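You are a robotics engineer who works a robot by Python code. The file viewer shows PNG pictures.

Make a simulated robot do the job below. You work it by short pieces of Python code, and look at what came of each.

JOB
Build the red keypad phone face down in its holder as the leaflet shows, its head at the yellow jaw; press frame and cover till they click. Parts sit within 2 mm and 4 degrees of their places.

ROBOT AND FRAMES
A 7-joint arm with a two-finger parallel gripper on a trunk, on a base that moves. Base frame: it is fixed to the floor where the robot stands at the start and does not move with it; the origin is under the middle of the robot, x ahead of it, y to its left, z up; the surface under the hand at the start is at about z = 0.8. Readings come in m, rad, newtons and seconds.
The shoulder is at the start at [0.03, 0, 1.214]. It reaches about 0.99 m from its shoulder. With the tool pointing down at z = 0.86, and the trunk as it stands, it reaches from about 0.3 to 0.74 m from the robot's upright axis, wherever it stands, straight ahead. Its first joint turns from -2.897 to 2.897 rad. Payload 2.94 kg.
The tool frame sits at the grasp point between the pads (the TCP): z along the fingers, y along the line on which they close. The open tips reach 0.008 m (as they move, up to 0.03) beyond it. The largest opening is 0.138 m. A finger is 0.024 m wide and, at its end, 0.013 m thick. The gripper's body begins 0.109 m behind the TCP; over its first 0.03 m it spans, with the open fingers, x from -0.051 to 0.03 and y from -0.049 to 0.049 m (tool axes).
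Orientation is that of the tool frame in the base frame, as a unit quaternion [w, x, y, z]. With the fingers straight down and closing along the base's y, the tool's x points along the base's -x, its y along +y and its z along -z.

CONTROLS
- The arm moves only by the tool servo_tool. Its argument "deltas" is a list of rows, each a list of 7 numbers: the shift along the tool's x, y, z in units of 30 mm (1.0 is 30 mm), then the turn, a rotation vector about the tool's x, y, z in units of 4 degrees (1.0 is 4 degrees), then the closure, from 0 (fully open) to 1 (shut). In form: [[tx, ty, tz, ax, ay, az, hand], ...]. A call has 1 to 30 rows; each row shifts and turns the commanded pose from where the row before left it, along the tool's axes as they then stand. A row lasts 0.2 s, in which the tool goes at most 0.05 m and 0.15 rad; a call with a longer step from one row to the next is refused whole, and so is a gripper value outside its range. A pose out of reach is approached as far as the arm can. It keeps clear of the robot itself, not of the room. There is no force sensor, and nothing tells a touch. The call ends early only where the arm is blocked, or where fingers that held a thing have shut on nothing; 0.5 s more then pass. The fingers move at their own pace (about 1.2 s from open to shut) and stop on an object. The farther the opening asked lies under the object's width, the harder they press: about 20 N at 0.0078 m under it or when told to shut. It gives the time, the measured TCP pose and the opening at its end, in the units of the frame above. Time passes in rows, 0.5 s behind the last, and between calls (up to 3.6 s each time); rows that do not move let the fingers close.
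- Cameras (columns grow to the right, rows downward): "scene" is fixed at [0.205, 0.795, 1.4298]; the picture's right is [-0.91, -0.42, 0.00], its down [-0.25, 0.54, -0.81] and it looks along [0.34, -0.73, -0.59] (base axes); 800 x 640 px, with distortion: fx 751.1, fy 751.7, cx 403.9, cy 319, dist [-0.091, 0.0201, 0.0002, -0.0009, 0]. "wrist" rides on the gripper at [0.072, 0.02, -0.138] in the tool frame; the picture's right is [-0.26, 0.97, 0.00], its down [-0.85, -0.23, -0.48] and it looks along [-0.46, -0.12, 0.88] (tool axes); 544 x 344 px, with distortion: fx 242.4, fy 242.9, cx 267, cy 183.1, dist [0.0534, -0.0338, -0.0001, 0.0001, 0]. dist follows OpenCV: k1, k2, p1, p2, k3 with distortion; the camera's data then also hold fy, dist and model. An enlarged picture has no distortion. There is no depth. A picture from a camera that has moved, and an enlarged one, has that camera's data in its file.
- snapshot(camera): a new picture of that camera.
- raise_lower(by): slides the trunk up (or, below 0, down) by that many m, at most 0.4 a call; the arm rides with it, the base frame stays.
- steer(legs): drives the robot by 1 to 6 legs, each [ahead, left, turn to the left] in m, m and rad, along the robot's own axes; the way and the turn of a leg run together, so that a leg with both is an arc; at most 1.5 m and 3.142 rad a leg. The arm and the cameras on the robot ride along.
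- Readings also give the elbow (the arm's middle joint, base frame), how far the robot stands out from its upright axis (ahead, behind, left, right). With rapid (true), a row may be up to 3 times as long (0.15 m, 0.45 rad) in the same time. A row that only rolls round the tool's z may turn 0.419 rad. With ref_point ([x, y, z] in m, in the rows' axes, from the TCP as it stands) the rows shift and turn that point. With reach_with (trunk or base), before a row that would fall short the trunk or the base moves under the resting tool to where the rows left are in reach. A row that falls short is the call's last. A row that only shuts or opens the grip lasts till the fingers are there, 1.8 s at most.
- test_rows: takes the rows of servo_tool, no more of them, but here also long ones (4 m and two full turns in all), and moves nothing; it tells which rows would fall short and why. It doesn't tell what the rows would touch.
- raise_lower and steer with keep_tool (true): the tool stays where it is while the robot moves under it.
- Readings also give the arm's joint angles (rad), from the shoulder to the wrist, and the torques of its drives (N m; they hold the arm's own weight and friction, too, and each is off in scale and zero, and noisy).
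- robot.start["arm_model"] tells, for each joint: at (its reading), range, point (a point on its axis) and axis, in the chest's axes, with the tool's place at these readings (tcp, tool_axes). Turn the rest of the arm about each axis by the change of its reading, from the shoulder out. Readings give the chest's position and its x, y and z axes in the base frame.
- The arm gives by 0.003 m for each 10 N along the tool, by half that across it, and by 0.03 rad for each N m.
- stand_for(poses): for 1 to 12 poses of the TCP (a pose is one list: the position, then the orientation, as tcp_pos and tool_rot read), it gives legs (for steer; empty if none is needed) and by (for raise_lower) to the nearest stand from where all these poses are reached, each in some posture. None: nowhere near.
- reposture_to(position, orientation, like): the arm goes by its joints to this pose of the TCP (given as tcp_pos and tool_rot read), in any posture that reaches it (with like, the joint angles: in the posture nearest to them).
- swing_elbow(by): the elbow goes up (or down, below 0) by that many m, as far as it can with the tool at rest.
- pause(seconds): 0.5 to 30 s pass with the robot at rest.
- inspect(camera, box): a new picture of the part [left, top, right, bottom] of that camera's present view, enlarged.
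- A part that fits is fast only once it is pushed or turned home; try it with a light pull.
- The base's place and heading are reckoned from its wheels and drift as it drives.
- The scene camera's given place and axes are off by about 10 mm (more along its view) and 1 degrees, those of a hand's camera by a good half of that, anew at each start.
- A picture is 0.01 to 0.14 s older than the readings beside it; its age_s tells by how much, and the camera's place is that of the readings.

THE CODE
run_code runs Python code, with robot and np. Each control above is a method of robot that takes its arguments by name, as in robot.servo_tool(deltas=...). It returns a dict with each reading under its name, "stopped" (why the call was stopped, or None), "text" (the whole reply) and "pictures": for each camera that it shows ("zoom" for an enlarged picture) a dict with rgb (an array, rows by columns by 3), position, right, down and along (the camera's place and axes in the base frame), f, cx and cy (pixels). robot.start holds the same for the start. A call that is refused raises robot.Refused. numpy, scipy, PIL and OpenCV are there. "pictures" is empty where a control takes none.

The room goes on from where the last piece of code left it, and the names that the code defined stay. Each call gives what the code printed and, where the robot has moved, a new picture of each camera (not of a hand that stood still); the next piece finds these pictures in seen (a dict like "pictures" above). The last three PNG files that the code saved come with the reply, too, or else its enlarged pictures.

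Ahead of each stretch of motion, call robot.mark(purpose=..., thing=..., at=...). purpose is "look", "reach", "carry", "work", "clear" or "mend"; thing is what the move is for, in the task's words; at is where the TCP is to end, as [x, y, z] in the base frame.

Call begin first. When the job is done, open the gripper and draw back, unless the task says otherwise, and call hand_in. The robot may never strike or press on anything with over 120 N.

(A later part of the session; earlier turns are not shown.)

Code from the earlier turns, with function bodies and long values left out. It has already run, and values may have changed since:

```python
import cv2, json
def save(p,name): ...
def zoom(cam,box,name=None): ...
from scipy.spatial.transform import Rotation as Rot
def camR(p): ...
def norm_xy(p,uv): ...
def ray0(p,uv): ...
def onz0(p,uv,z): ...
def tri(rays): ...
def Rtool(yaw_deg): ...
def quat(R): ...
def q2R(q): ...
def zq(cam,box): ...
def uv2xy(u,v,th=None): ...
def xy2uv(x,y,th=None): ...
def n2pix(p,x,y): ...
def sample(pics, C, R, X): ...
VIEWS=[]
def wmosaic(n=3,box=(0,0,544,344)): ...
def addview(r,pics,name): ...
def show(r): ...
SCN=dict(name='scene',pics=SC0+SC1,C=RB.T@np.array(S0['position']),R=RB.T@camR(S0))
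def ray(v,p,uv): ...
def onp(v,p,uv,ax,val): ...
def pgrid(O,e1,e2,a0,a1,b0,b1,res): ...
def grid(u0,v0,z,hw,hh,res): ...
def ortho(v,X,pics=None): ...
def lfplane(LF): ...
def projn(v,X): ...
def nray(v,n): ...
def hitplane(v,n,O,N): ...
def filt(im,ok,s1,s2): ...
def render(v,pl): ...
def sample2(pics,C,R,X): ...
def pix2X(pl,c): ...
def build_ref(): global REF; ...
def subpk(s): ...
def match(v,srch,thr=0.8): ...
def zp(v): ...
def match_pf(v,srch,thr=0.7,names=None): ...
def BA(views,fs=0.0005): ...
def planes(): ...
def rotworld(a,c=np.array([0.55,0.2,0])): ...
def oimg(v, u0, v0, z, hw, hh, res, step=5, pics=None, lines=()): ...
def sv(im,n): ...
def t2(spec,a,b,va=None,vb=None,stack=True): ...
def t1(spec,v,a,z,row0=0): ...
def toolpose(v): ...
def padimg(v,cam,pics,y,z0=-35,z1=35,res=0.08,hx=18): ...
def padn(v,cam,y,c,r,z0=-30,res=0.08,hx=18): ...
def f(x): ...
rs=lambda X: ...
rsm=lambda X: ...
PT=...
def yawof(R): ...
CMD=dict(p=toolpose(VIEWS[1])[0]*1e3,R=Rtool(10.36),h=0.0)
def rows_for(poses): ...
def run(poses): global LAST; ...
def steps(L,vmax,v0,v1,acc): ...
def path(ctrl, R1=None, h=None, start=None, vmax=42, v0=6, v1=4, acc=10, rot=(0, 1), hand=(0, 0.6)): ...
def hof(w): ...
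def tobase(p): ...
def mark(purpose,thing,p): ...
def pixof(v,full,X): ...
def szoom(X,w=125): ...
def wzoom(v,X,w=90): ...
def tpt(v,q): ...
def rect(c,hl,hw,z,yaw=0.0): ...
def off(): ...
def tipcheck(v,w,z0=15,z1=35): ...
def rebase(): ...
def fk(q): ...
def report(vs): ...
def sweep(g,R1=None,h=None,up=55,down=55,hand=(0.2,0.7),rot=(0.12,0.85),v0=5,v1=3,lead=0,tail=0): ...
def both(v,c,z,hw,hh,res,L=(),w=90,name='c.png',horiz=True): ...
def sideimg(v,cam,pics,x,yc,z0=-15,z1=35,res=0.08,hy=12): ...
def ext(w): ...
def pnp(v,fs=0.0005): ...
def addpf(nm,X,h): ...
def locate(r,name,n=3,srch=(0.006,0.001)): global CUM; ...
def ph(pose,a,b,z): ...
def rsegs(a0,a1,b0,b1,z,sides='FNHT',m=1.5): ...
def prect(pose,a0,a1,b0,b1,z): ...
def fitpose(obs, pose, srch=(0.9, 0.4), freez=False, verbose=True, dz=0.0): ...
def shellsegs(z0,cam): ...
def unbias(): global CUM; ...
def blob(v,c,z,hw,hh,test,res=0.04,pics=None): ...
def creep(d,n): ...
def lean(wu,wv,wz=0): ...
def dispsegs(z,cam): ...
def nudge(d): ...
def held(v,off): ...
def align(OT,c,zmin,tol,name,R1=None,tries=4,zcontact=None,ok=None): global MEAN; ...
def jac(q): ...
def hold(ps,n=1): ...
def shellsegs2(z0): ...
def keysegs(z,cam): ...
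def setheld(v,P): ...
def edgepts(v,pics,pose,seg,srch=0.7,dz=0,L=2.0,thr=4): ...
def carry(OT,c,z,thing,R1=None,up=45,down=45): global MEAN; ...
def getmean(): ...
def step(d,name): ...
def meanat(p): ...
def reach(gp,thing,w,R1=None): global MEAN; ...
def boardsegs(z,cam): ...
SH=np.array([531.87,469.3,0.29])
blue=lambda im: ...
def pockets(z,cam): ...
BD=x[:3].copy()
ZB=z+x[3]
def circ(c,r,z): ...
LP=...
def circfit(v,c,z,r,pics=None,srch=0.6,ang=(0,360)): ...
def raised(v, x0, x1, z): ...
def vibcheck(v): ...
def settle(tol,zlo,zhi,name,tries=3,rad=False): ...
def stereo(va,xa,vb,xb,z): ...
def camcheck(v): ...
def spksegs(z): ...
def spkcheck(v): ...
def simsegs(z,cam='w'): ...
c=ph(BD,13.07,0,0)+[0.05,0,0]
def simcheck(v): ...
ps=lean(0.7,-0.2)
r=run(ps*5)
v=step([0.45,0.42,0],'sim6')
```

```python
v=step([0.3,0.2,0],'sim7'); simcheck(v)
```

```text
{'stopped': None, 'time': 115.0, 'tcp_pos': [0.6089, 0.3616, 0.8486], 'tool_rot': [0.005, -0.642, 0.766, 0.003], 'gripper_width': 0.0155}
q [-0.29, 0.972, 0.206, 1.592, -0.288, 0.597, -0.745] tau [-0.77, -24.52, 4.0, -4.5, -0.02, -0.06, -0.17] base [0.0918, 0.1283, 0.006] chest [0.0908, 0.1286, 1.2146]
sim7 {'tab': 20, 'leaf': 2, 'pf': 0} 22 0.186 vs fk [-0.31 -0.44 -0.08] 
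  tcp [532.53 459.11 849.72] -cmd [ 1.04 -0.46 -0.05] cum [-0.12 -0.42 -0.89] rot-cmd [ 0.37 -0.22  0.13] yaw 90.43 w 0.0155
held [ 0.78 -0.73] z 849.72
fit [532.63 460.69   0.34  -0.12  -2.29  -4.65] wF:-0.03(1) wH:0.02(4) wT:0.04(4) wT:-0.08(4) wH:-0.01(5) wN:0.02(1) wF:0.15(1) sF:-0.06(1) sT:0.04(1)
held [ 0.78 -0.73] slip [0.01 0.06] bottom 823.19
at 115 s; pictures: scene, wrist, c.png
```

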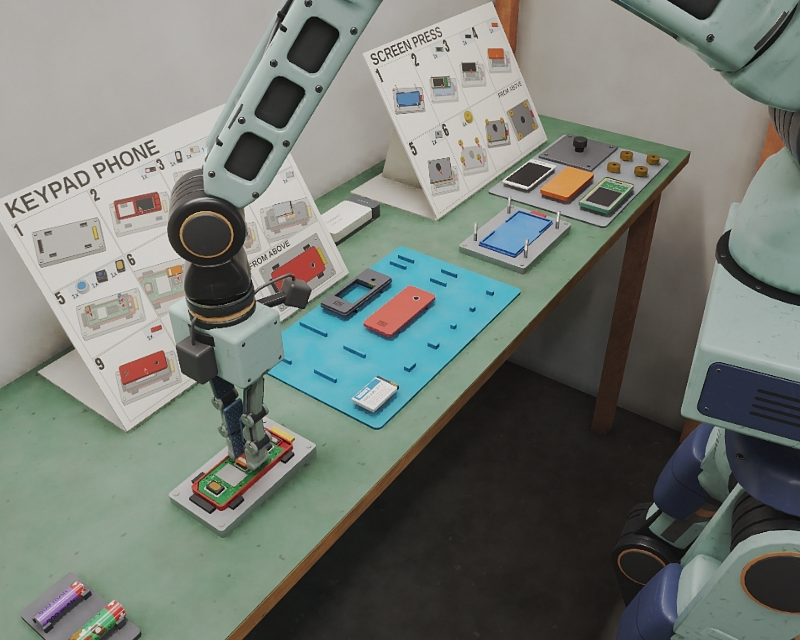

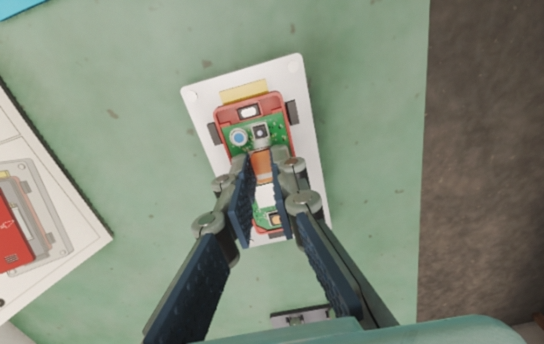

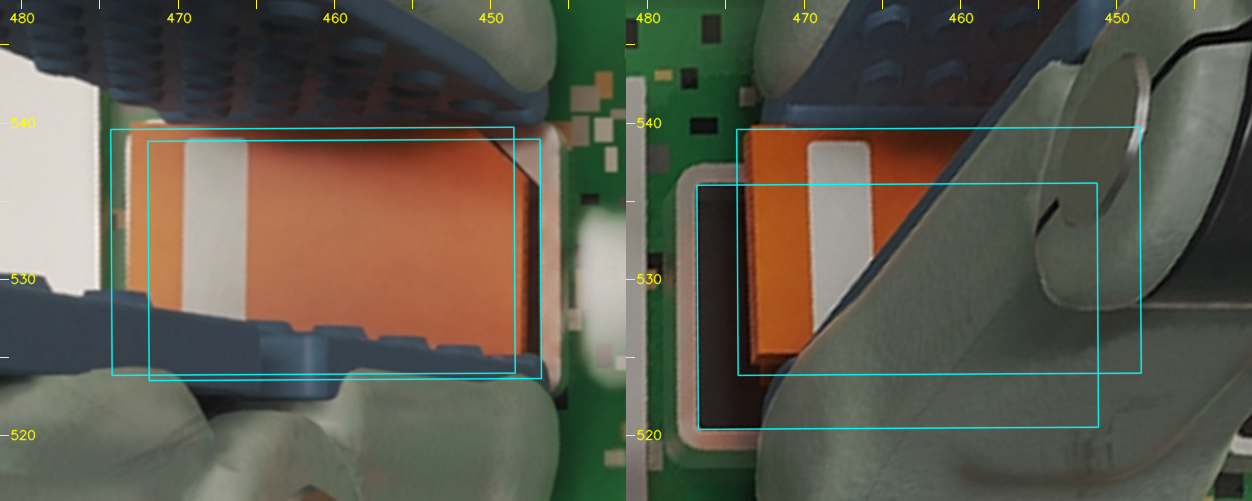

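```python
VV=[w for w in VIEWS if 'cum' in w and 'p' in w]
Qb=Rot.from_euler('z',-10.5,degrees=True).as_matrix()
print(tobase(np.array([600.,400,850])),tobase(np.array([700.,400,850])))
for a,b in zip(VV[:-1],VV[1:]):
    o=b['cmd']['p']-a['p']; d=b['p']-a['p']
    if np.linalg.norm(o)<6:
        lr=np.degrees(Rot.from_matrix(b['cmd']['R']@a['cmd']['R'].T).as_rotvec())
        dq=(np.array(b['r']['joint angles'])-np.array(a['r']['joint angles']))*1e3
        dt=(np.array(b['r']['tcp_pos'])-np.array(a['r']['tcp_pos']))*1e3
        print('%-10s'%b['name'],'o',o.round(2),'lean',lr.round(1),'d',d.round(2),'cum',b['cum'].round(2),'dq',dq.round(0).astype(int),'dtcp',dt.round(1))
```

```text
[0.6641, 0.2902, 0.8503] [0.7624, 0.2719, 0.8503]
grip_ear   o [ 0.54 -0.21 -0.49] lean [0. 0. 0.] d [ 0.3  -0.69 -1.1 ] cum [ 0.2  0.5 -0.3] dq [ 0  4  0 -4 -2  2 -2] dtcp [ 0.7  0.2 -3. ]
ear_low    o [-0.1   0.55 -1.32] lean [0. 0. 0.] d [ 0.26  0.17 -1.28] cum [ 0.36 -0.08 -0.01] dq [ 0  4 -2 -2  0 -4  0] dtcp [ 1.8  0.1 -1.8]
ear_low2   o [-0.3   0.35 -0.3 ] lean [0. 0. 0.] d [-0.62  0.8   0.21] cum [0.04 0.37 0.5 ] dq [-2 -2  0  2  0  2  1] dtcp [-1.4  0.3  1.3]
ear_low3   o [0. 0. 0.] lean [-0.7 -0.5  0. ] d [-0.24  0.38 -0.06] cum [-0.2   0.75  0.45] dq [-22  -2 -15   0  -9   0  20] dtcp [-0.1  0.2 -0.1]
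ear_low4   o [ 0.2  -0.25 -0.35] lean [0. 0. 0.] d [ 0.16 -0.23  0.12] cum [-0.24  0.78  0.91] dq [ 1  0  0  0  0  0 -2] dtcp [0.1 0.  0.1]
ear_open   o [0. 0. 0.] lean [0. 0. 0.] d [ 0.01 -0.01  0.04] cum [-0.22  0.76  0.95] dq [0 0 0 0 0 0 0] dtcp [0.  0.  0.1]
grip_disp  o [ 0.05 -0.2  -0.45] lean [0. 0. 0.] d [ 0.17 -0.13 -0.08] cum [0.03 1.41 1.32] dq [0 0 0 0 0 0 0] dtcp [0.1 0.1 0.1]
disp_low   o [ 0.19 -0.12 -0.57] lean [0. 0. 0.] d [-0.07 -0.14 -0.28] cum [-0.78  0.5   0.34] dq [ 0  0  0  2  0 -2  0] dtcp [-0.1  0.   0. ]
disp_low_b o [0. 0. 0.] lean [0. 0. 0.] d [-0.    0.01  0.01] cum [-0.78  0.51  0.35] dq [0 0 0 0 0 0 0] dtcp [0. 0. 0.]
disp_low2  o [0. 0. 0.] lean [-0.3 -1.2  0. ] d [-0.18  0.31  0.16] cum [-0.96  0.82  0.5 ] dq [-19  -5 -16   9  -9 -12  19] dtcp [0.  0.3 0.2]
disp_low3  o [0.  0.  1.1] lean [0. 0. 0.] d [ 0.28 -0.38 -0.04] cum [-0.68  0.43 -0.64] dq [2 0 0 0 0 0 0] dtcp [ 0.2 -0.4 -0.1]
disp_low4  o [0.  0.1 0.9] lean [0. 0. 0.] d [ 0.59 -1.08  0.34] cum [-0.09 -0.75 -1.2 ] dq [ 0 -2 -2  2  0  0  0] dtcp [ 2.3 -1.9  2. ]
disp_low5  o [-0.24  0.85  0.1 ] lean [0. 0. 0.] d [0.23 0.69 0.36] cum [ 0.37 -0.9  -0.94] dq [-2  2  0 -4 -1  3  0] dtcp [-1.1  1.2  0.5]
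disp_low6  o [-0.36  0.52  0.  ] lean [0. 0. 0.] d [-0.67  1.48 -0.2 ] cum [ 0.07  0.05 -1.14] dq [-3 -2  0  0  1 -2  4] dtcp [ 0.1  1.9 -1.3]
disp_low7  o [ 0.13 -0.44  0.  ] lean [0. 0. 0.] d [ 0.03 -0.04 -0.05] cum [-0.03  0.45 -1.2 ] dq [ 0  0  0  0  0  0 -2] dtcp [ 0.  -0.2  0. ]
disp_low8  o [ 0.1  -0.6   0.35] lean [0. 0. 0.] d [ 0.08 -0.04  1.13] cum [-0.06  1.02 -0.42] dq [ 1 -2  0  0  0  2  0] dtcp [ 0.2 -1.1  1. ]
disp_low9  o [0. 0. 0.] lean [-1.5 -0.   0. ] d [-0.56 -0.67 -0.2 ] cum [-0.61  0.35 -0.62] dq [-24   2 -15  -9  -8  18  19] dtcp [-0.5 -0.5 -0.4]
disp_al0   o [ 1.1  -0.36 -0.39] lean [ 1.8  1.2 -0. ] d [ 0.43 -0.47 -1.15] cum [-0.74  0.03 -1.2 ] dq [ 40   7  29   0  17  -6 -35] dtcp [-0.8  0.5 -0.9]
disp_al1   o [0.63 0.17 1.23] lean [0. 0. 0.] d [-0.14  0.36  0.62] cum [-0.92  0.32 -1.13] dq [ 0 -3  0  2 -2  0  0] dtcp [-0.2 -0.2  1.1]
disp_al2   o [ 0.73 -0.16 -0.02] lean [0. 0. 0.] d [-0.12 -0.07  0.27] cum [-1.09  0.24 -0.31] dq [0 0 0 0 0 0 0] dtcp [-0.1  0.  -0.1]
disp_al3   o [ 0.86 -0.09  0.29] lean [0. 0. 0.] d [-0.04  0.   -0.04] cum [-1.22  0.25 -0.9 ] dq [0 0 0 0 0 0 0] dtcp [0. 0. 0.]
disp_low10 o [ 0.2  0.  -1. ] lean [0. 0. 0.] d [ 0.74 -0.05  0.01] cum [-0.69  0.2   0.11] dq [ 0  1  0 -3  0  2 -1] dtcp [ 1.4 -0.8 -0.8]
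disp_open  o [0. 0. 0.] lean [0. 0. 0.] d [ 0.05 -0.06  0.01] cum [-0.64  0.15  0.13] dq [0 0 0 0 0 0 0] dtcp [ 0.1 -0.1  0. ]
grip_key   o [0. 0. 0.] lean [0. 0. 0.] d [ 0.25  0.02 -0.47] cum [-1.16 -0.2  -0.73] dq [-2  0  0  0  0  0  0] dtcp [ 0.1 -0.1  0. ]
key_open   o [0. 0. 0.] lean [0. 0. 0.] d [-0.   -0.01  0.  ] cum [-1.16 -0.21 -0.73] dq [0 0 0 0 0 0 0] dtcp [0. 0. 0.]
grip_key2  o [0. 0. 0.] lean [0. 0. 0.] d [-0.01  0.01 -0.02] cum [-1.16 -0.2  -0.75] dq [0 0 0 0 0 0 0] dtcp [0. 0. 0.]
key_a      o [0.85 0.   0.1 ] lean [0. 0. 0.] d [ 1.29 -0.25  0.1 ] cum [-0.71 -0.05 -1.14] dq [ 2  1  0 -4  0  2 -1] dtcp [ 1.1 -1.   0.1]
key_rel    o [0. 0. 0.] lean [0. 0. 0.] d [0.12 0.02 0.62] cum [-0.59 -0.04 -0.52] dq [0 0 1 0 0 2 0] dtcp [ 0.6 -0.3  1.8]
grip_board o [0. 0. 0.] lean [0. 0. 0.] d [ 0.14 -0.1  -0.13] cum [-0.79  0.06 -0.86] dq [ 0  0 -2  0  0  0  0] dtcp [ 0.1 -0.1 -0.2]
board_a    o [ 0.5   0.75 -0.3 ] lean [0. 0. 0.] d [0.79 0.54 0.02] cum [-0.98 -1.07 -0.59] dq [ 2  2  2 -5  0  3  0] dtcp [1.2 0.9 0.4]
board_rel  o [0. 0. 0.] lean [0. 0. 0.] d [-0.01  0.04  0.06] cum [-0.99 -1.03 -0.53] dq [0 0 0 0 0 0 0] dtcp [0. 0. 0.]
grip_vib   o [0. 0. 0.] lean [0. 0. 0.] d [ 0.04 -0.06  0.25] cum [-1.12 -0.71 -0.  ] dq [ 0 -2  0  0  0  0  0] dtcp [ 0.1 -0.1  0.2]
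vib_a      o [ 0.75 -0.6   0.  ] lean [0. 0. 0.] d [ 1.54 -1.09  0.33] cum [-1.03 -0.35 -0.89] dq [ 3  2  0 -3  0  2 -2] dtcp [-0.1 -1.  -2.4]
vib_s0     o [-0.47  0.26 -0.53] lean [0. 0. 0.] d [ 0.02  0.04 -1.04] cum [-0.54 -0.57 -1.4 ] dq [ 0  1  0  0  0 -2  0] dtcp [ 1.4 -0.5 -0.3]
vib_s1     o [-0.22  0.09  0.71] lean [0. 0. 0.] d [-0.05 -0.02  1.09] cum [-0.37 -0.68 -1.02] dq [ 0 -1  0  0  0  2  0] dtcp [-0.8  0.9  1.3]
vib_s2     o [-0.2  0.1 -0.7] lean [0. 0. 0.] d [-0.56  0.85 -0.02] cum [-0.73  0.07 -0.34] dq [-2 -2  0  0  0  0  2] dtcp [ 0.7  1.8 -0.3]
vib_l      o [0. 0. 0.] lean [-1.1  0.  -0. ] d [-0.08 -0.13 -0.42] cum [-0.8  -0.07 -0.76] dq [-19   9 -12 -19  -3  28  12] dtcp [ 0.  -0.1 -0.4]
vib_rel    o [0. 0. 0.] lean [0. 0. 0.] d [ 0.03 -0.   -0.03] cum [-0.77 -0.07 -0.79] dq [0 0 0 0 0 0 0] dtcp [0. 0. 0.]
at_cam2    o [1. 0. 0.] lean [0. 0. 0.] d [ 1.49 -0.29  0.12] cum [-0.93 -0.82 -0.46] dq [ 2  2  1 -5  0  4 -1] dtcp [1.  0.1 1.4]
grip_cam   o [0. 0. 0.] lean [0. 0. 0.] d [ 0.01  0.02 -0.06] cum [-0.92 -0.8  -0.52] dq [0 0 0 0 0 0 0] dtcp [-0.1 -0.1  0. ]
cam_a      o [-0.35 -0.8  -0.45] lean [0. 0. 0.] d [-0.13 -1.58 -0.89] cum [-0.01  0.15 -0.76] dq [ 4  0  0  3 -2 -5 -2] dtcp [-0.9 -0.7 -2. ]
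cam_l1     o [0. 0. 0.] lean [0.7 0.8 0. ] d [ 0.1  -0.06 -0.02] cum [ 0.09  0.1  -0.78] dq [ 21   3  15  -1   9   0 -19] dtcp [ 0.  -0.1  0. ]
cam_l2     o [0. 0. 0.] lean [0.  0.5 0. ] d [ 0.45 -0.27  0.08] cum [ 0.53 -0.18 -0.7 ] dq [ 10   5   9 -11   5  16 -11] dtcp [ 0.3 -0.1  0.1]
cam_s3     o [-0.45  0.38  0.  ] lean [0. 0. 0.] d [-0.75  1.16 -0.03] cum [ 0.23  0.6  -0.74] dq [-2  0  2  0  0  0  2] dtcp [0.5 1.1 1.4]
cam_l3     o [0. 0. 0.] lean [-1.3 -0.9 -0. ] d [ 0.03 -0.13 -0.09] cum [ 0.26  0.47 -0.83] dq [-36  -3 -30   2 -14  -2  31] dtcp [ 0.  -0.1  0. ]
cam_rel    o [0. 0. 0.] lean [0. 0. 0.] d [-0.02  0.08  0.  ] cum [ 0.24  0.56 -0.83] dq [0 0 2 0 0 0 0] dtcp [ 0.   0.  -0.1]
spk1       o [0. 0. 0.] lean [0. 0. 0.] d [-0.17  0.07 -0.08] cum [-0.44  0.26 -1.16] dq [0 0 0 0 0 0 0] dtcp [-0.1  0.   0. ]
spk3       o [0. 0. 0.] lean [-0.3 -1.4 -0. ] d [0.83 0.46 0.05] cum [-0.05  0.79 -0.77] dq [-25  -7 -21  10 -12 -16  26] dtcp [-0.5  1.4  1.1]
spk4       o [-0.68 -0.38 -0.1 ] lean [0. 0. 0.] d [-0.8  -0.56  0.04] cum [-0.17  0.61 -0.63] dq [ 0 -2  0  6  0 -3  0] dtcp [ 0.4 -0.1 -1.5]
spk_rel    o [0. 0. 0.] lean [0. 0. 0.] d [-0.07 -0.02 -0.53] cum [-0.24  0.59 -1.16] dq [ 0  2 -2 -2  0  0  0] dtcp [-0.1  0.  -0.5]
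sim1       o [0. 0. 0.] lean [0. 0. 0.] d [-0.01  0.04  0.15] cum [-0.34 -0.48 -0.54] dq [0 0 0 0 0 0 0] dtcp [0.1 0.  0. ]
sim3       o [-0.62 -0.3  -0.1 ] lean [0. 0. 0.] d [-0.83 -0.67  0.11] cum [ 0.14  0.34 -0.65] dq [ 0 -2  0  3  0 -1  1] dtcp [-0.3  0.6  0.5]
sim4       o [0. 0. 0.] lean [ 0.7 -0.2  0. ] d [-0.6   0.79 -0.03] cum [-0.46  1.13 -0.68] dq [  7  -4   5  10   2 -16  -5] dtcp [-1.2 -0.2  0.5]
sim5       o [ 0.37 -0.52  0.  ] lean [0. 0. 0.] d [ 0.17 -1.37  0.11] cum [-0.66  0.27 -0.57] dq [ 2  0  0  4  0 -2 -2] dtcp [ 0.2 -1.  -0.6]
sim6       o [0.45 0.42 0.  ] lean [0. 0. 0.] d [-0.05  0.19 -0.26] cum [-1.16  0.04 -0.84] dq [0 0 0 0 0 0 2] dtcp [-0.1  0.1 -0.1]
sim7       o [0.3 0.2 0. ] lean [0. 0. 0.] d [ 1.34 -0.26 -0.05] cum [-0.12 -0.42 -0.89] dq [ 1  2  0 -5  0  2 -3] dtcp [ 2.2 -0.5 -0.4]
at 115 s; pictures: none, as the robot has not moved
```

```python
v=step([-0.25,0.47,0],'sim8'); simcheck(v)
```

```text
{'stopped': None, 'time': 115.9, 'tcp_pos': [0.608, 0.3633, 0.8493], 'tool_rot': [0.005, -0.642, 0.766, 0.003], 'gripper_width': 0.0155}
q [-0.291, 0.972, 0.206, 1.592, -0.288, 0.597, -0.744] tau [-0.43, -23.71, 3.81, -4.72, -0.1, -0.01, -0.19] base [0.0918, 0.1283, 0.006] chest [0.0908, 0.1286, 1.2146]
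sim8 {'tab': 20, 'leaf': 2, 'pf': 0} 22 0.15 vs fk [-0.28  0.4   0.04] 
  tcp [531.94 459.95 849.75] -cmd [-0.35  0.37  0.04] cum [-0.47 -0.05 -0.85] rot-cmd [ 0.37 -0.22  0.14] yaw 90.44 w 0.0155
held [0.18 0.1 ] z 849.75
fit [532.01 461.48   0.51  -0.05  -1.47  -5.08] wF:0.04(1) wH:-0.02(4) wT:-0.02(4) wT:0.03(4) wH:0.00(5) wN:-0.00(1) wF:-0.02(1) sF:-0.01(1) sT:0.01(1)
held [0.18 0.1 ] slip [-0.01  0.02] bottom 823.23
at 116 s; pictures: scene, wrist, c.png
```

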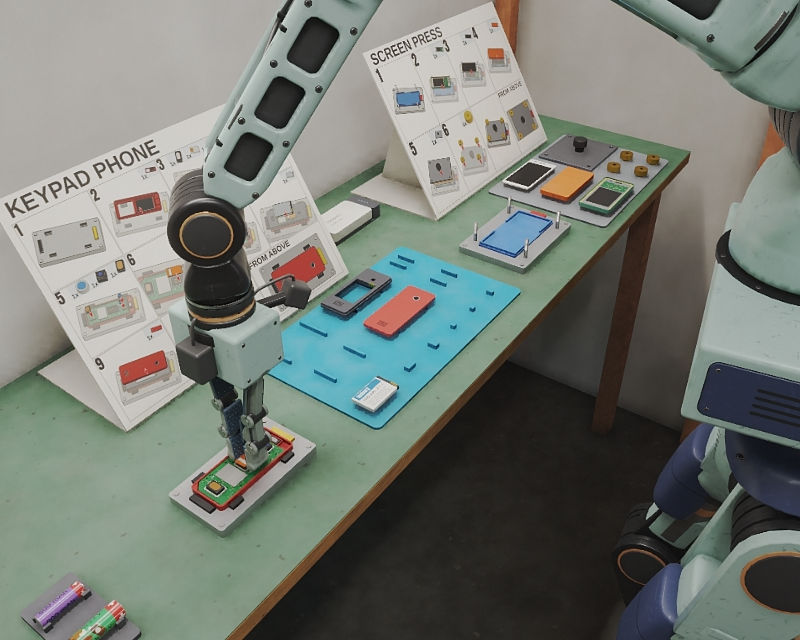

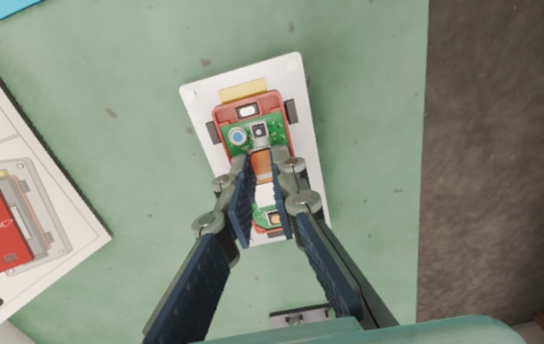

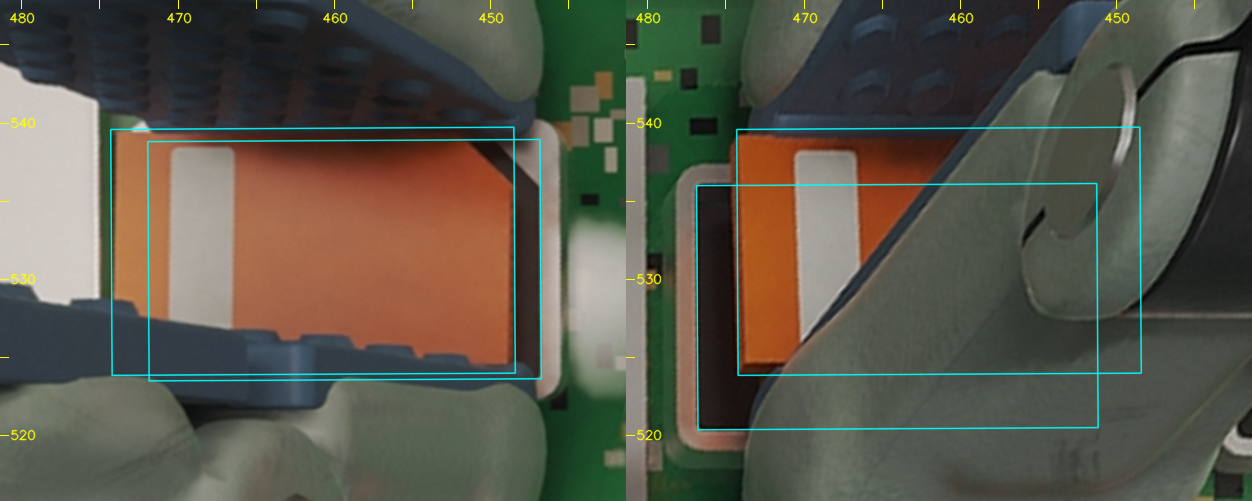

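```python
mark('clear','SIM card',CMD['p'])
r=run([(CMD['p'],CMD['R'],hof(22))]*2); v=locate(r,'sim_rel')
z=ZB+0.9
both(v,c,z,20,16,0.064,[prect(BD,0.17,25.97,-7.87,7.87,ZB+1.55)])
x=fitpose([(v,v['pics'],rsegs(-9.0,-4.95,-6.52,6.52,z,'FNHT',0.8)),(SCN,v['s'],simsegs(z,'s')[:1]+rsegs(-9.0,-4.95,-1,6.52,z,'T',0.8))],np.r_[c[:2],0.3],srch=(0.9,0.4,0.2),freez=1); print(x[:2]-c[:2])
```

```text
{'stopped': None, 'time': 116.7, 'tcp_pos': [0.6081, 0.3633, 0.8493], 'tool_rot': [0.005, -0.642, 0.766, 0.003], 'gripper_width': 0.0217}
q [-0.291, 0.972, 0.206, 1.592, -0.288, 0.597, -0.744] tau [-0.85, -23.91, 4.1, -4.84, -0.08, -0.01, -0.19] base [0.0918, 0.1283, 0.006] chest [0.0908, 0.1286, 1.2146]
sim_rel {'tab': 20, 'leaf': 2, 'pf': 0} 22 0.167 vs fk [-0.   -0.02  0.  ] 
  tcp [531.93 459.93 849.76] -cmd [-0.   -0.02  0.  ] cum [-0.47 -0.07 -0.85] rot-cmd [ 0.36 -0.22  0.13] yaw 90.43 w 0.0217
fit [532.04 461.49   0.31  -0.     0.     0.  ] wF:0.02(1) wN:0.01(1) wH:0.00(5) wT:-0.01(5) sF:-0.03(1) sT:0.01(2)
[0.1926 0.1196]
at 117 s; pictures: scene, wrist, c.png
```

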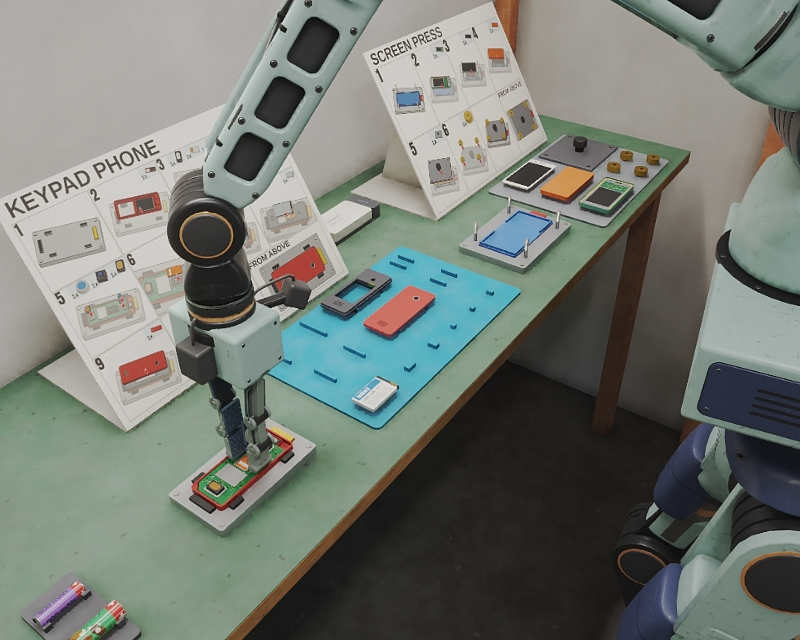

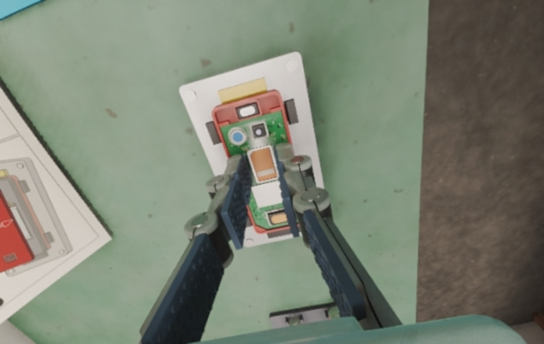

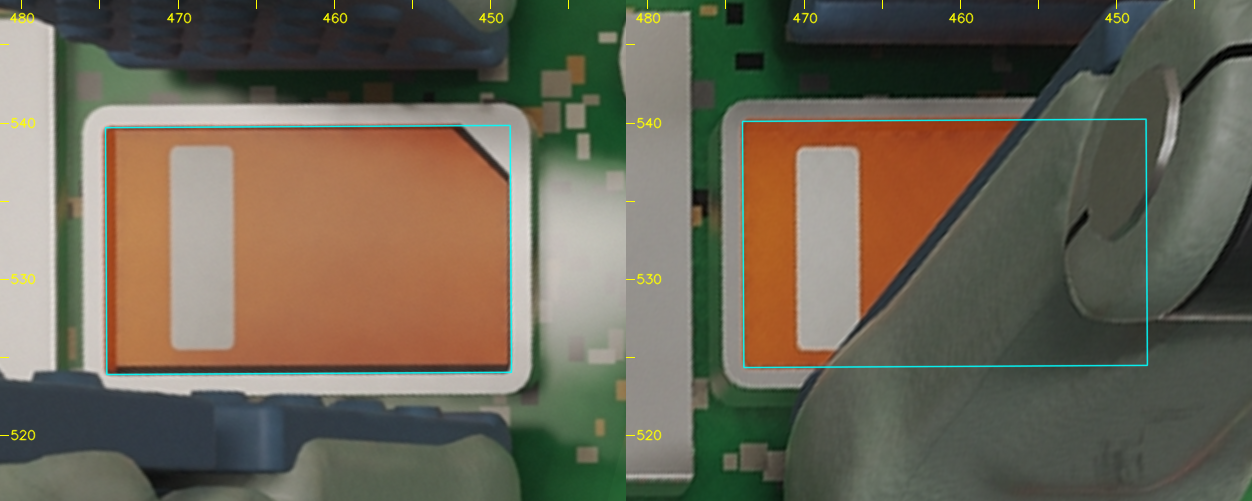

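```python
s=[szoom(PT['frame']-[0,0,3],100)]
sv(cv2.resize(s[0]['rgb'],None,fx=1.6,fy=1.6,interpolation=cv2.INTER_CUBIC),'a.png')
F=PT['frame']
ims=[oimg(SCN,F[0],F[1],F[2],68,36,0.11,lines=[rect(F,55.35,22.7,F[2],0)],pics=s)]
for w in VIEWS:
    if w['name'] in ('spk0',): ims.append(oimg(w,F[0],F[1],F[2],68,36,0.11,lines=[rect(F,55.35,22.7,F[2],0)]))
sv((255*(np.vstack(ims)/255)**0.7).astype(np.uint8),'b.png')
print([w['name'] for w in VIEWS])
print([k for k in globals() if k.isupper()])
```

```text
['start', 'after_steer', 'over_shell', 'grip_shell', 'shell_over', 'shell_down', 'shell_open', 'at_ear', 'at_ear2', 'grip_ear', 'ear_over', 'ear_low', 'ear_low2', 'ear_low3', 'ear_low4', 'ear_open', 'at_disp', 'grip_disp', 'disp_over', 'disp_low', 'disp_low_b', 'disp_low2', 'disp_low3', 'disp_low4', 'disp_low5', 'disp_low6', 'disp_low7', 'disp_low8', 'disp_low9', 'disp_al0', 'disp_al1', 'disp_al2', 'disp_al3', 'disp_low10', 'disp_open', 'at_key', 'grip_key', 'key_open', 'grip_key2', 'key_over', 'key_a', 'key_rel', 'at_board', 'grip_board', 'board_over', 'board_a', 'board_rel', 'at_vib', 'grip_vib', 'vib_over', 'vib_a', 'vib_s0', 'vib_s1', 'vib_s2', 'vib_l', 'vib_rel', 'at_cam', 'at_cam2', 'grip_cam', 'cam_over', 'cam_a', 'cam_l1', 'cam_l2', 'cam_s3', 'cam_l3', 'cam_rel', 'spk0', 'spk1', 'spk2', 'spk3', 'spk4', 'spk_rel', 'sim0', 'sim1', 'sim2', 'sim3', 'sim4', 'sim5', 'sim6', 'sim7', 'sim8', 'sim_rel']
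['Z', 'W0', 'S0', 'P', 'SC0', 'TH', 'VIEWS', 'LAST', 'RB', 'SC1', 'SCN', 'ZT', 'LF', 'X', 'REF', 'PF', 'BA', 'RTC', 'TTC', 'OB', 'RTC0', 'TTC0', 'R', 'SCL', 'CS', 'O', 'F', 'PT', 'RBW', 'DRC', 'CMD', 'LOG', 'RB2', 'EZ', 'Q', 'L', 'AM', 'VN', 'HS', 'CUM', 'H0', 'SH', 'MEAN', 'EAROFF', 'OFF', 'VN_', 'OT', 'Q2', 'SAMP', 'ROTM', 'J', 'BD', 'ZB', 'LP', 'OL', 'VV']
at 117 s; pictures: a.png, b.png
```

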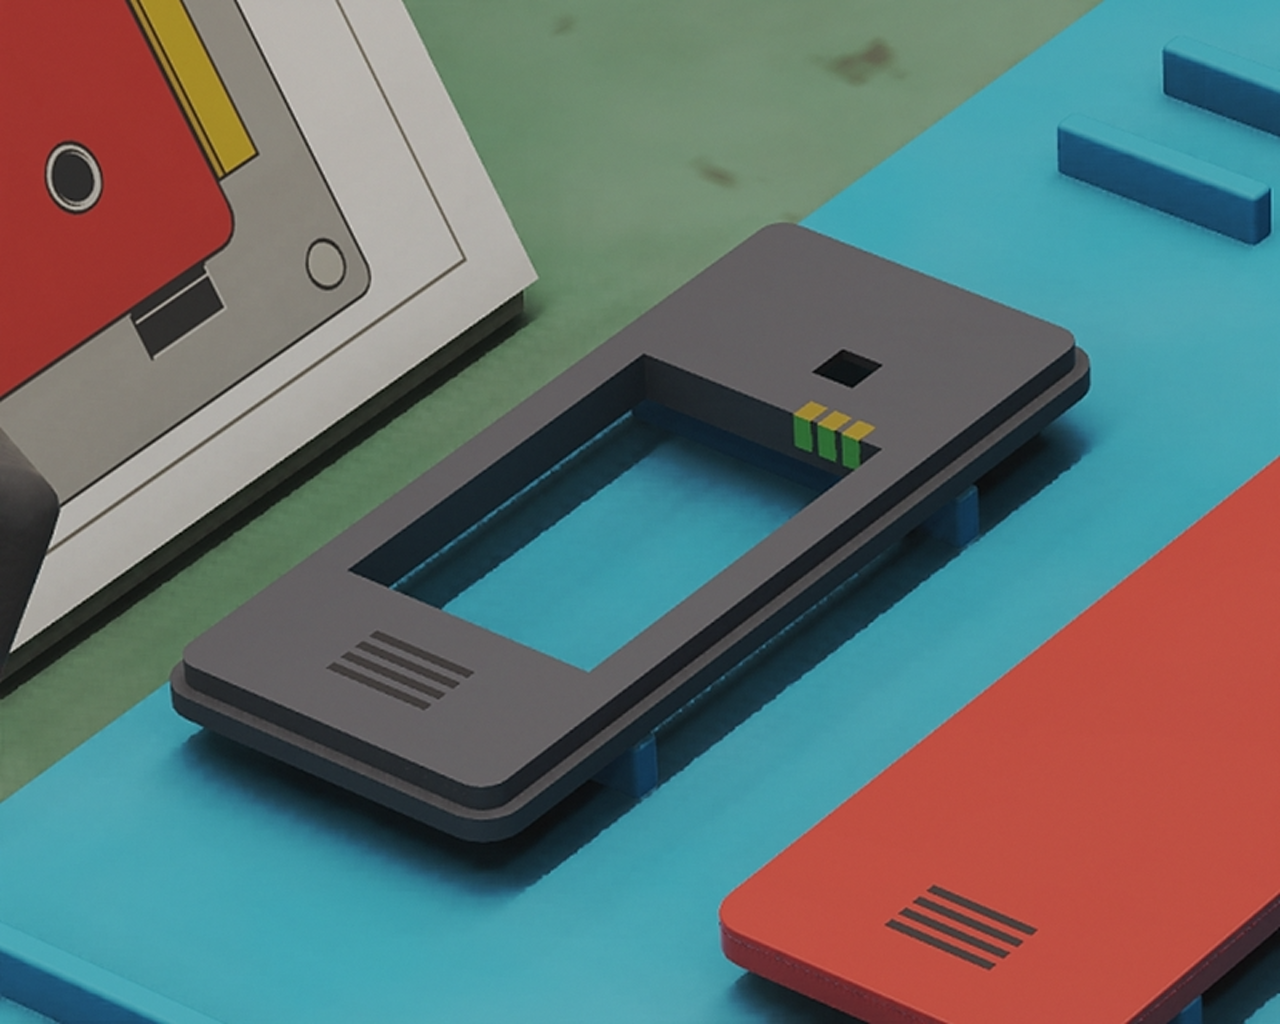

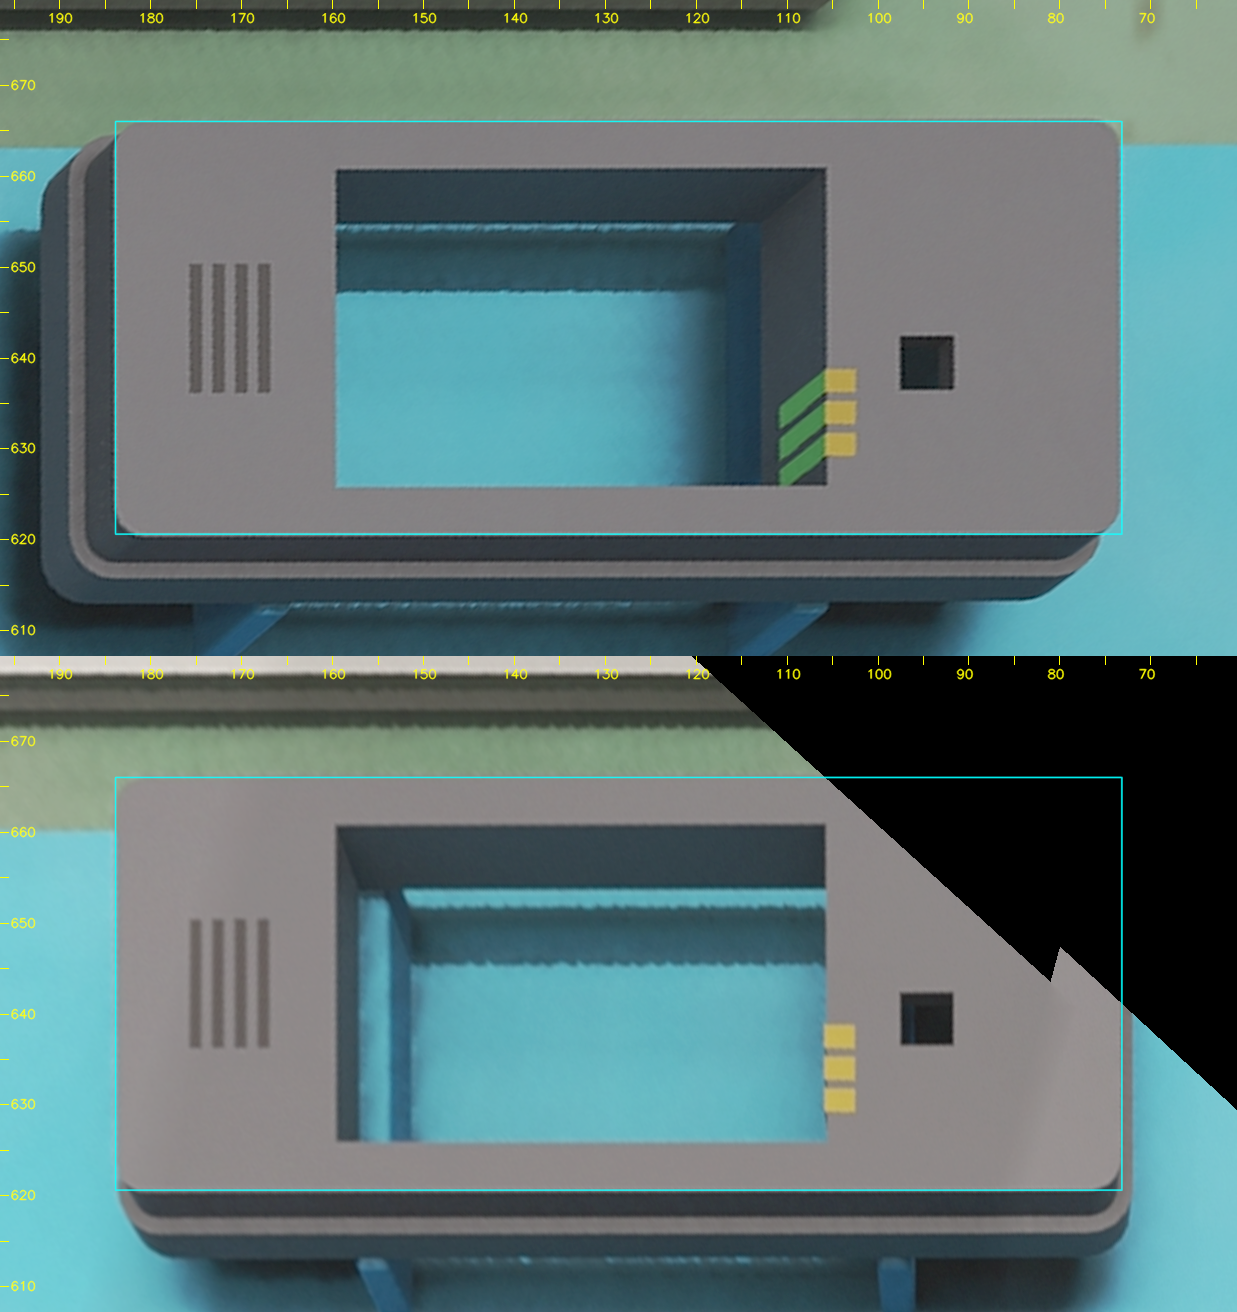

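```python
def frsegs(z,cam='w'):
    return rsegs(-31.0,22.8,-17.42,17.42,z,'FNHT',2)+rsegs(-55.25,55.25,-22.75,22.75,z,'FNHT',6)+rsegs(31.0,36.8,-6.85,-1.05,z,'FNHT',0.8)
xf=fitpose([(SCN,s,frsegs(818.32))],np.r_[PT['frame'][:2],0],srch=(0.6,0.3))
gp=np.array([643.3,128.4,841.6])
r=reach(gp,'frame',58,R1=Rtool(89.95)); v=locate(r,'fr0')
HS=[szoom(PT['holder'],130)]
both(v,PT['frame'],818.32,66,36,0.11,[rect(PT['frame'],55.35,22.7,818.32,0)],w=200,horiz=False)
sv(oimg(SCN,SH[0],SH[1],ZB+1.55,62,30,0.1,lines=LP,pics=HS),'h.png')
print('lip',held(v,np.array([0,0,27.45])))
x0=fitpose([(v,v['pics'],frsegs(818.32)),(SCN,s,frsegs(818.32))],np.r_[PT['frame'][:2],0],srch=(0.6,0.3),freez=2)
```

```text
fit [643.36 128.61   0.14   0.     0.     0.  ] sF:0.09(24) sN:-0.08(24) sH:0.17(15) sT:-0.03(15) sF:0.09(49) sN:-0.11(49) sH:0.03(16) sT:-0.14(16) sF:0.04(2) sN:-0.09(2) sH:0.17(2) sT:0.03(2)
{'stopped': None, 'time': 120.2, 'tcp_pos': [0.6574, 0.0148, 0.8398], 'tool_rot': [0.002, -0.641, 0.767, -0.001], 'gripper_width': 0.0583}
q [0.365, 1.012, 0.216, 1.539, -0.314, 0.621, -1.377] tau [-0.61, -24.99, 3.77, -4.63, -0.03, -0.17, -0.14] base [0.0918, 0.1283, 0.006] chest [0.0912, 0.1289, 1.2137]
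fr0 {'tab': 4, 'leaf': 18, 'pf': 5} 27 0.284 vs fk [-0.13  0.7   0.25] 
  tcp [644.03 127.76 840.88] -cmd [ 0.73 -0.64 -0.72] cum [-0.18 -0.35 -1.3 ] rot-cmd [ 0.44 -0.48  0.28] yaw 90.23 w 0.0583
lip [644.2609 127.9698 813.4351]
fit [643.36 128.61   0.09   0.01   0.09   0.46] wF:0.06(24) wN:-0.01(24) wH:0.14(15) wT:-0.02(15) wF:0.16(44) wN:-0.06(35) wH:0.07(16) wT:-0.12(16) wF:0.03(2) wN:-0.03(2) wH:0.14(2) wT:0.03(2) sF:0.00(24) sN:-0.01(24) sH:0.10(15) sT:-0.00(15) sF:-0.02(49) sN:-0.02(49) sH:-0.03(16) sT:-0.07(16) sF:0.03(2) sN:-0.07(2) sH:0.16(2) sT:0.02(2)
at 120 s; pictures: scene, wrist, c.png, h.png
```

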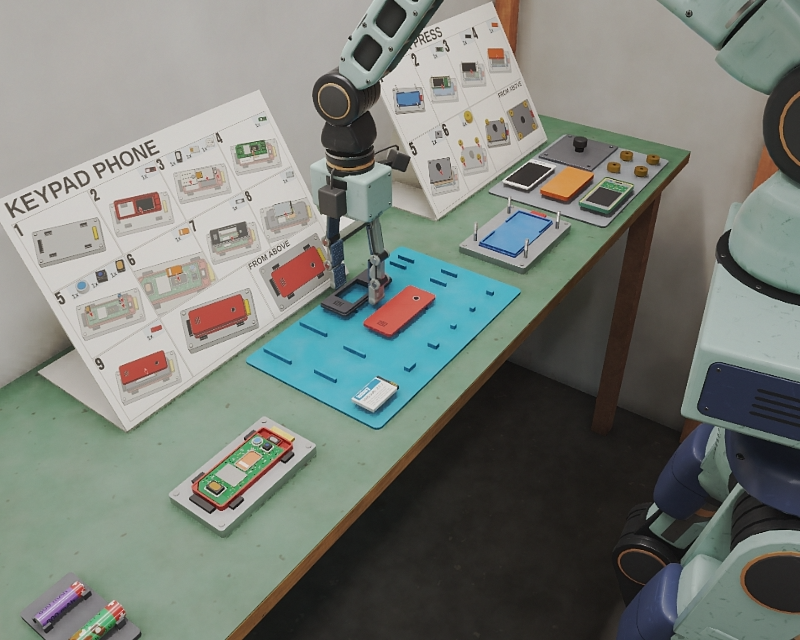

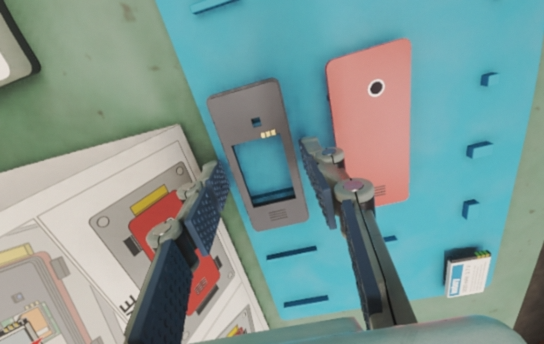

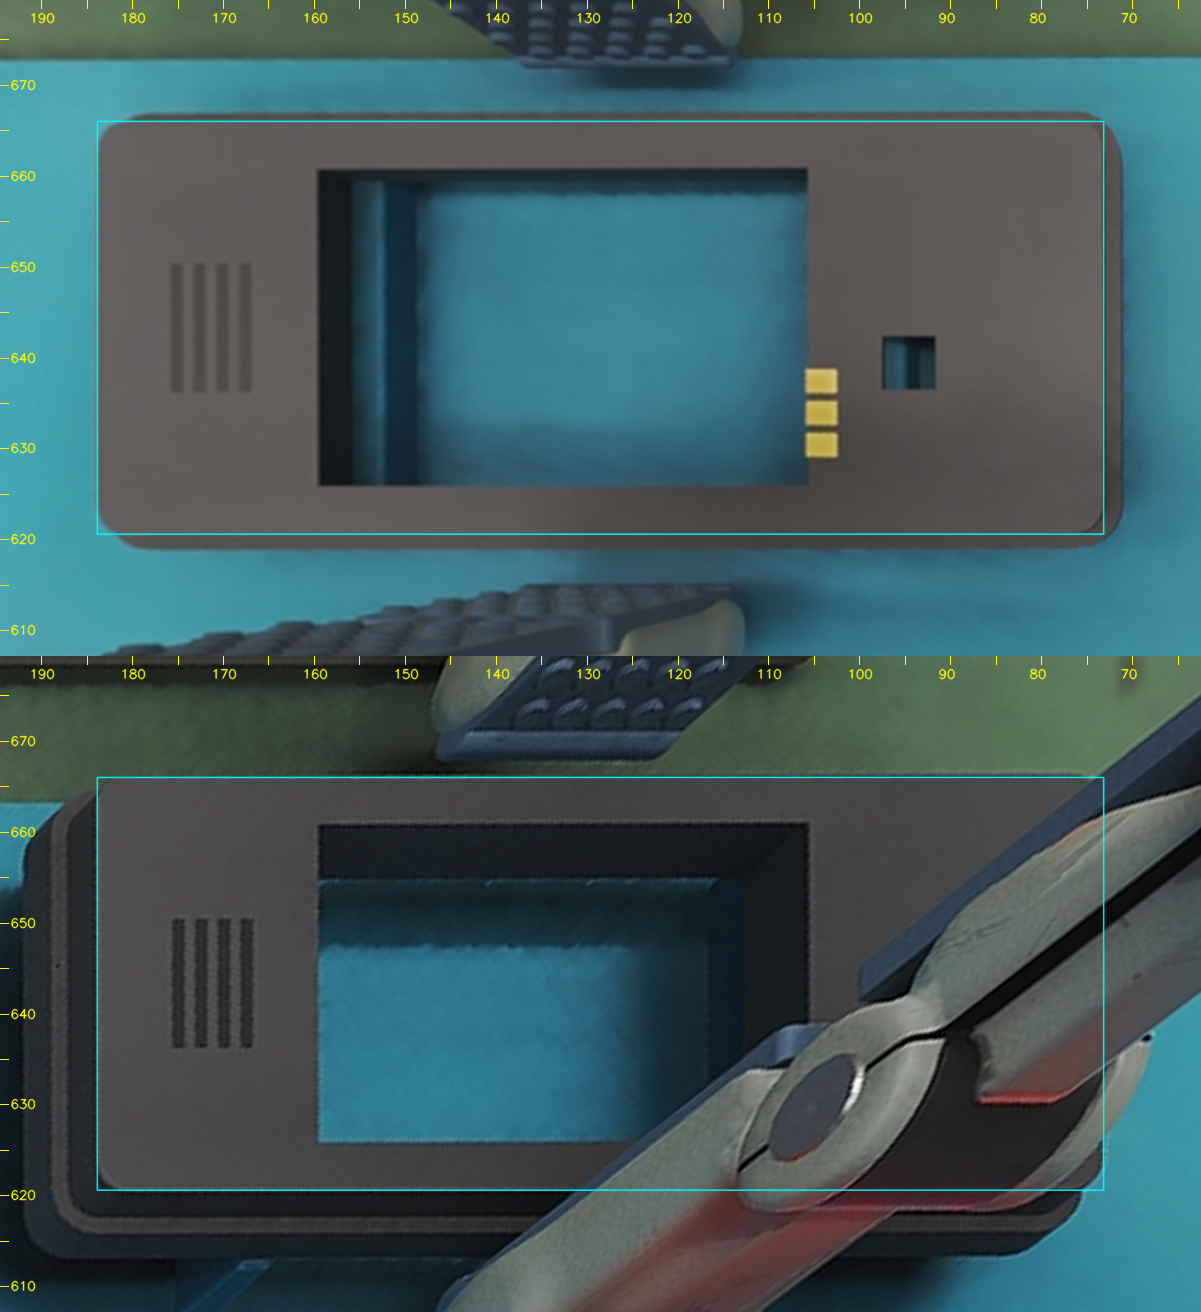

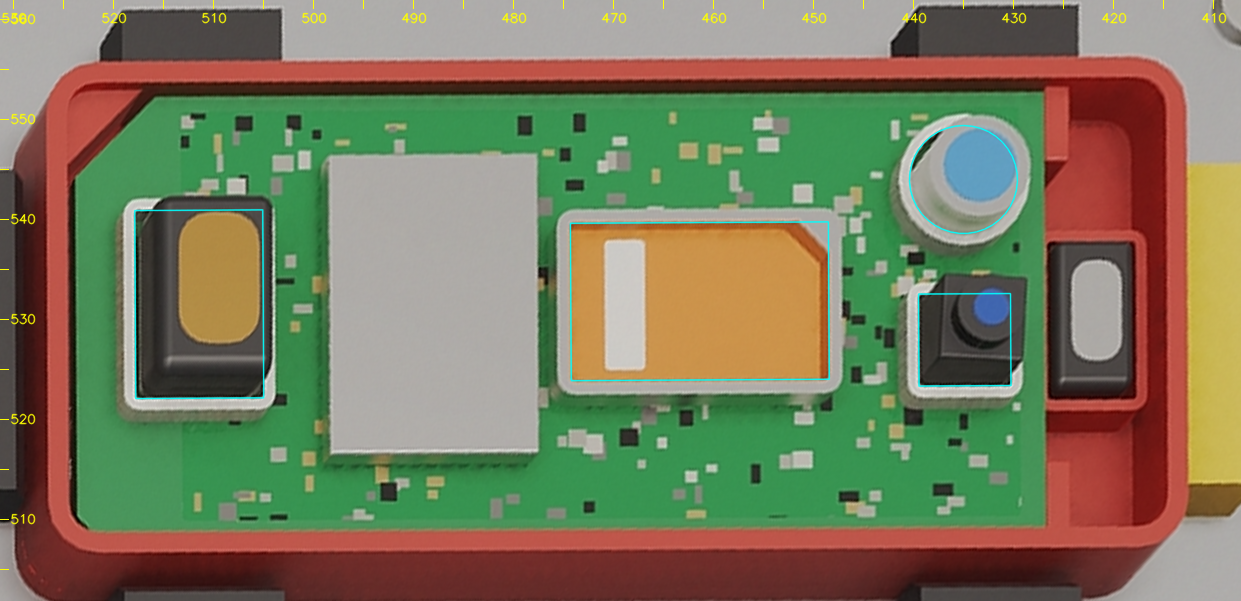

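```python
p=CMD['p']+[-0.7,0.0,1.2]
r=run([(p,CMD['R'],hof(54))]*3); v=locate(r,'fr1'); print('lip',held(v,np.array([0,0,27.45])))
```

```text
{'stopped': None, 'time': 120.9, 'tcp_pos': [0.656, 0.016, 0.8405], 'tool_rot': [-0.002, -0.64, 0.768, 0.0], 'gripper_width': 0.0544}
q [0.358, 1.009, 0.213, 1.538, -0.314, 0.632, -1.374] tau [-0.56, -23.82, 4.11, -4.92, -0.02, 0.02, -0.24] base [0.0918, 0.1283, 0.006] chest [0.0912, 0.1289, 1.2137]
fr1 {'tab': 5, 'leaf': 18, 'pf': 5} 28 0.25 vs fk [-0.06 -1.07 -0.47] 
  tcp [642.59 127.87 842.05] -cmd [-0.74  0.11 -0.03] cum [-0.92 -0.24 -1.33] rot-cmd [ 0.12 -0.08  0.27] yaw 90.22 w 0.0544
lip [642.6312 127.9253 814.6044]
at 121 s; pictures: scene, wrist, 1161_zoom.png, 1162_zoom.png, 1163_zoom.png
```

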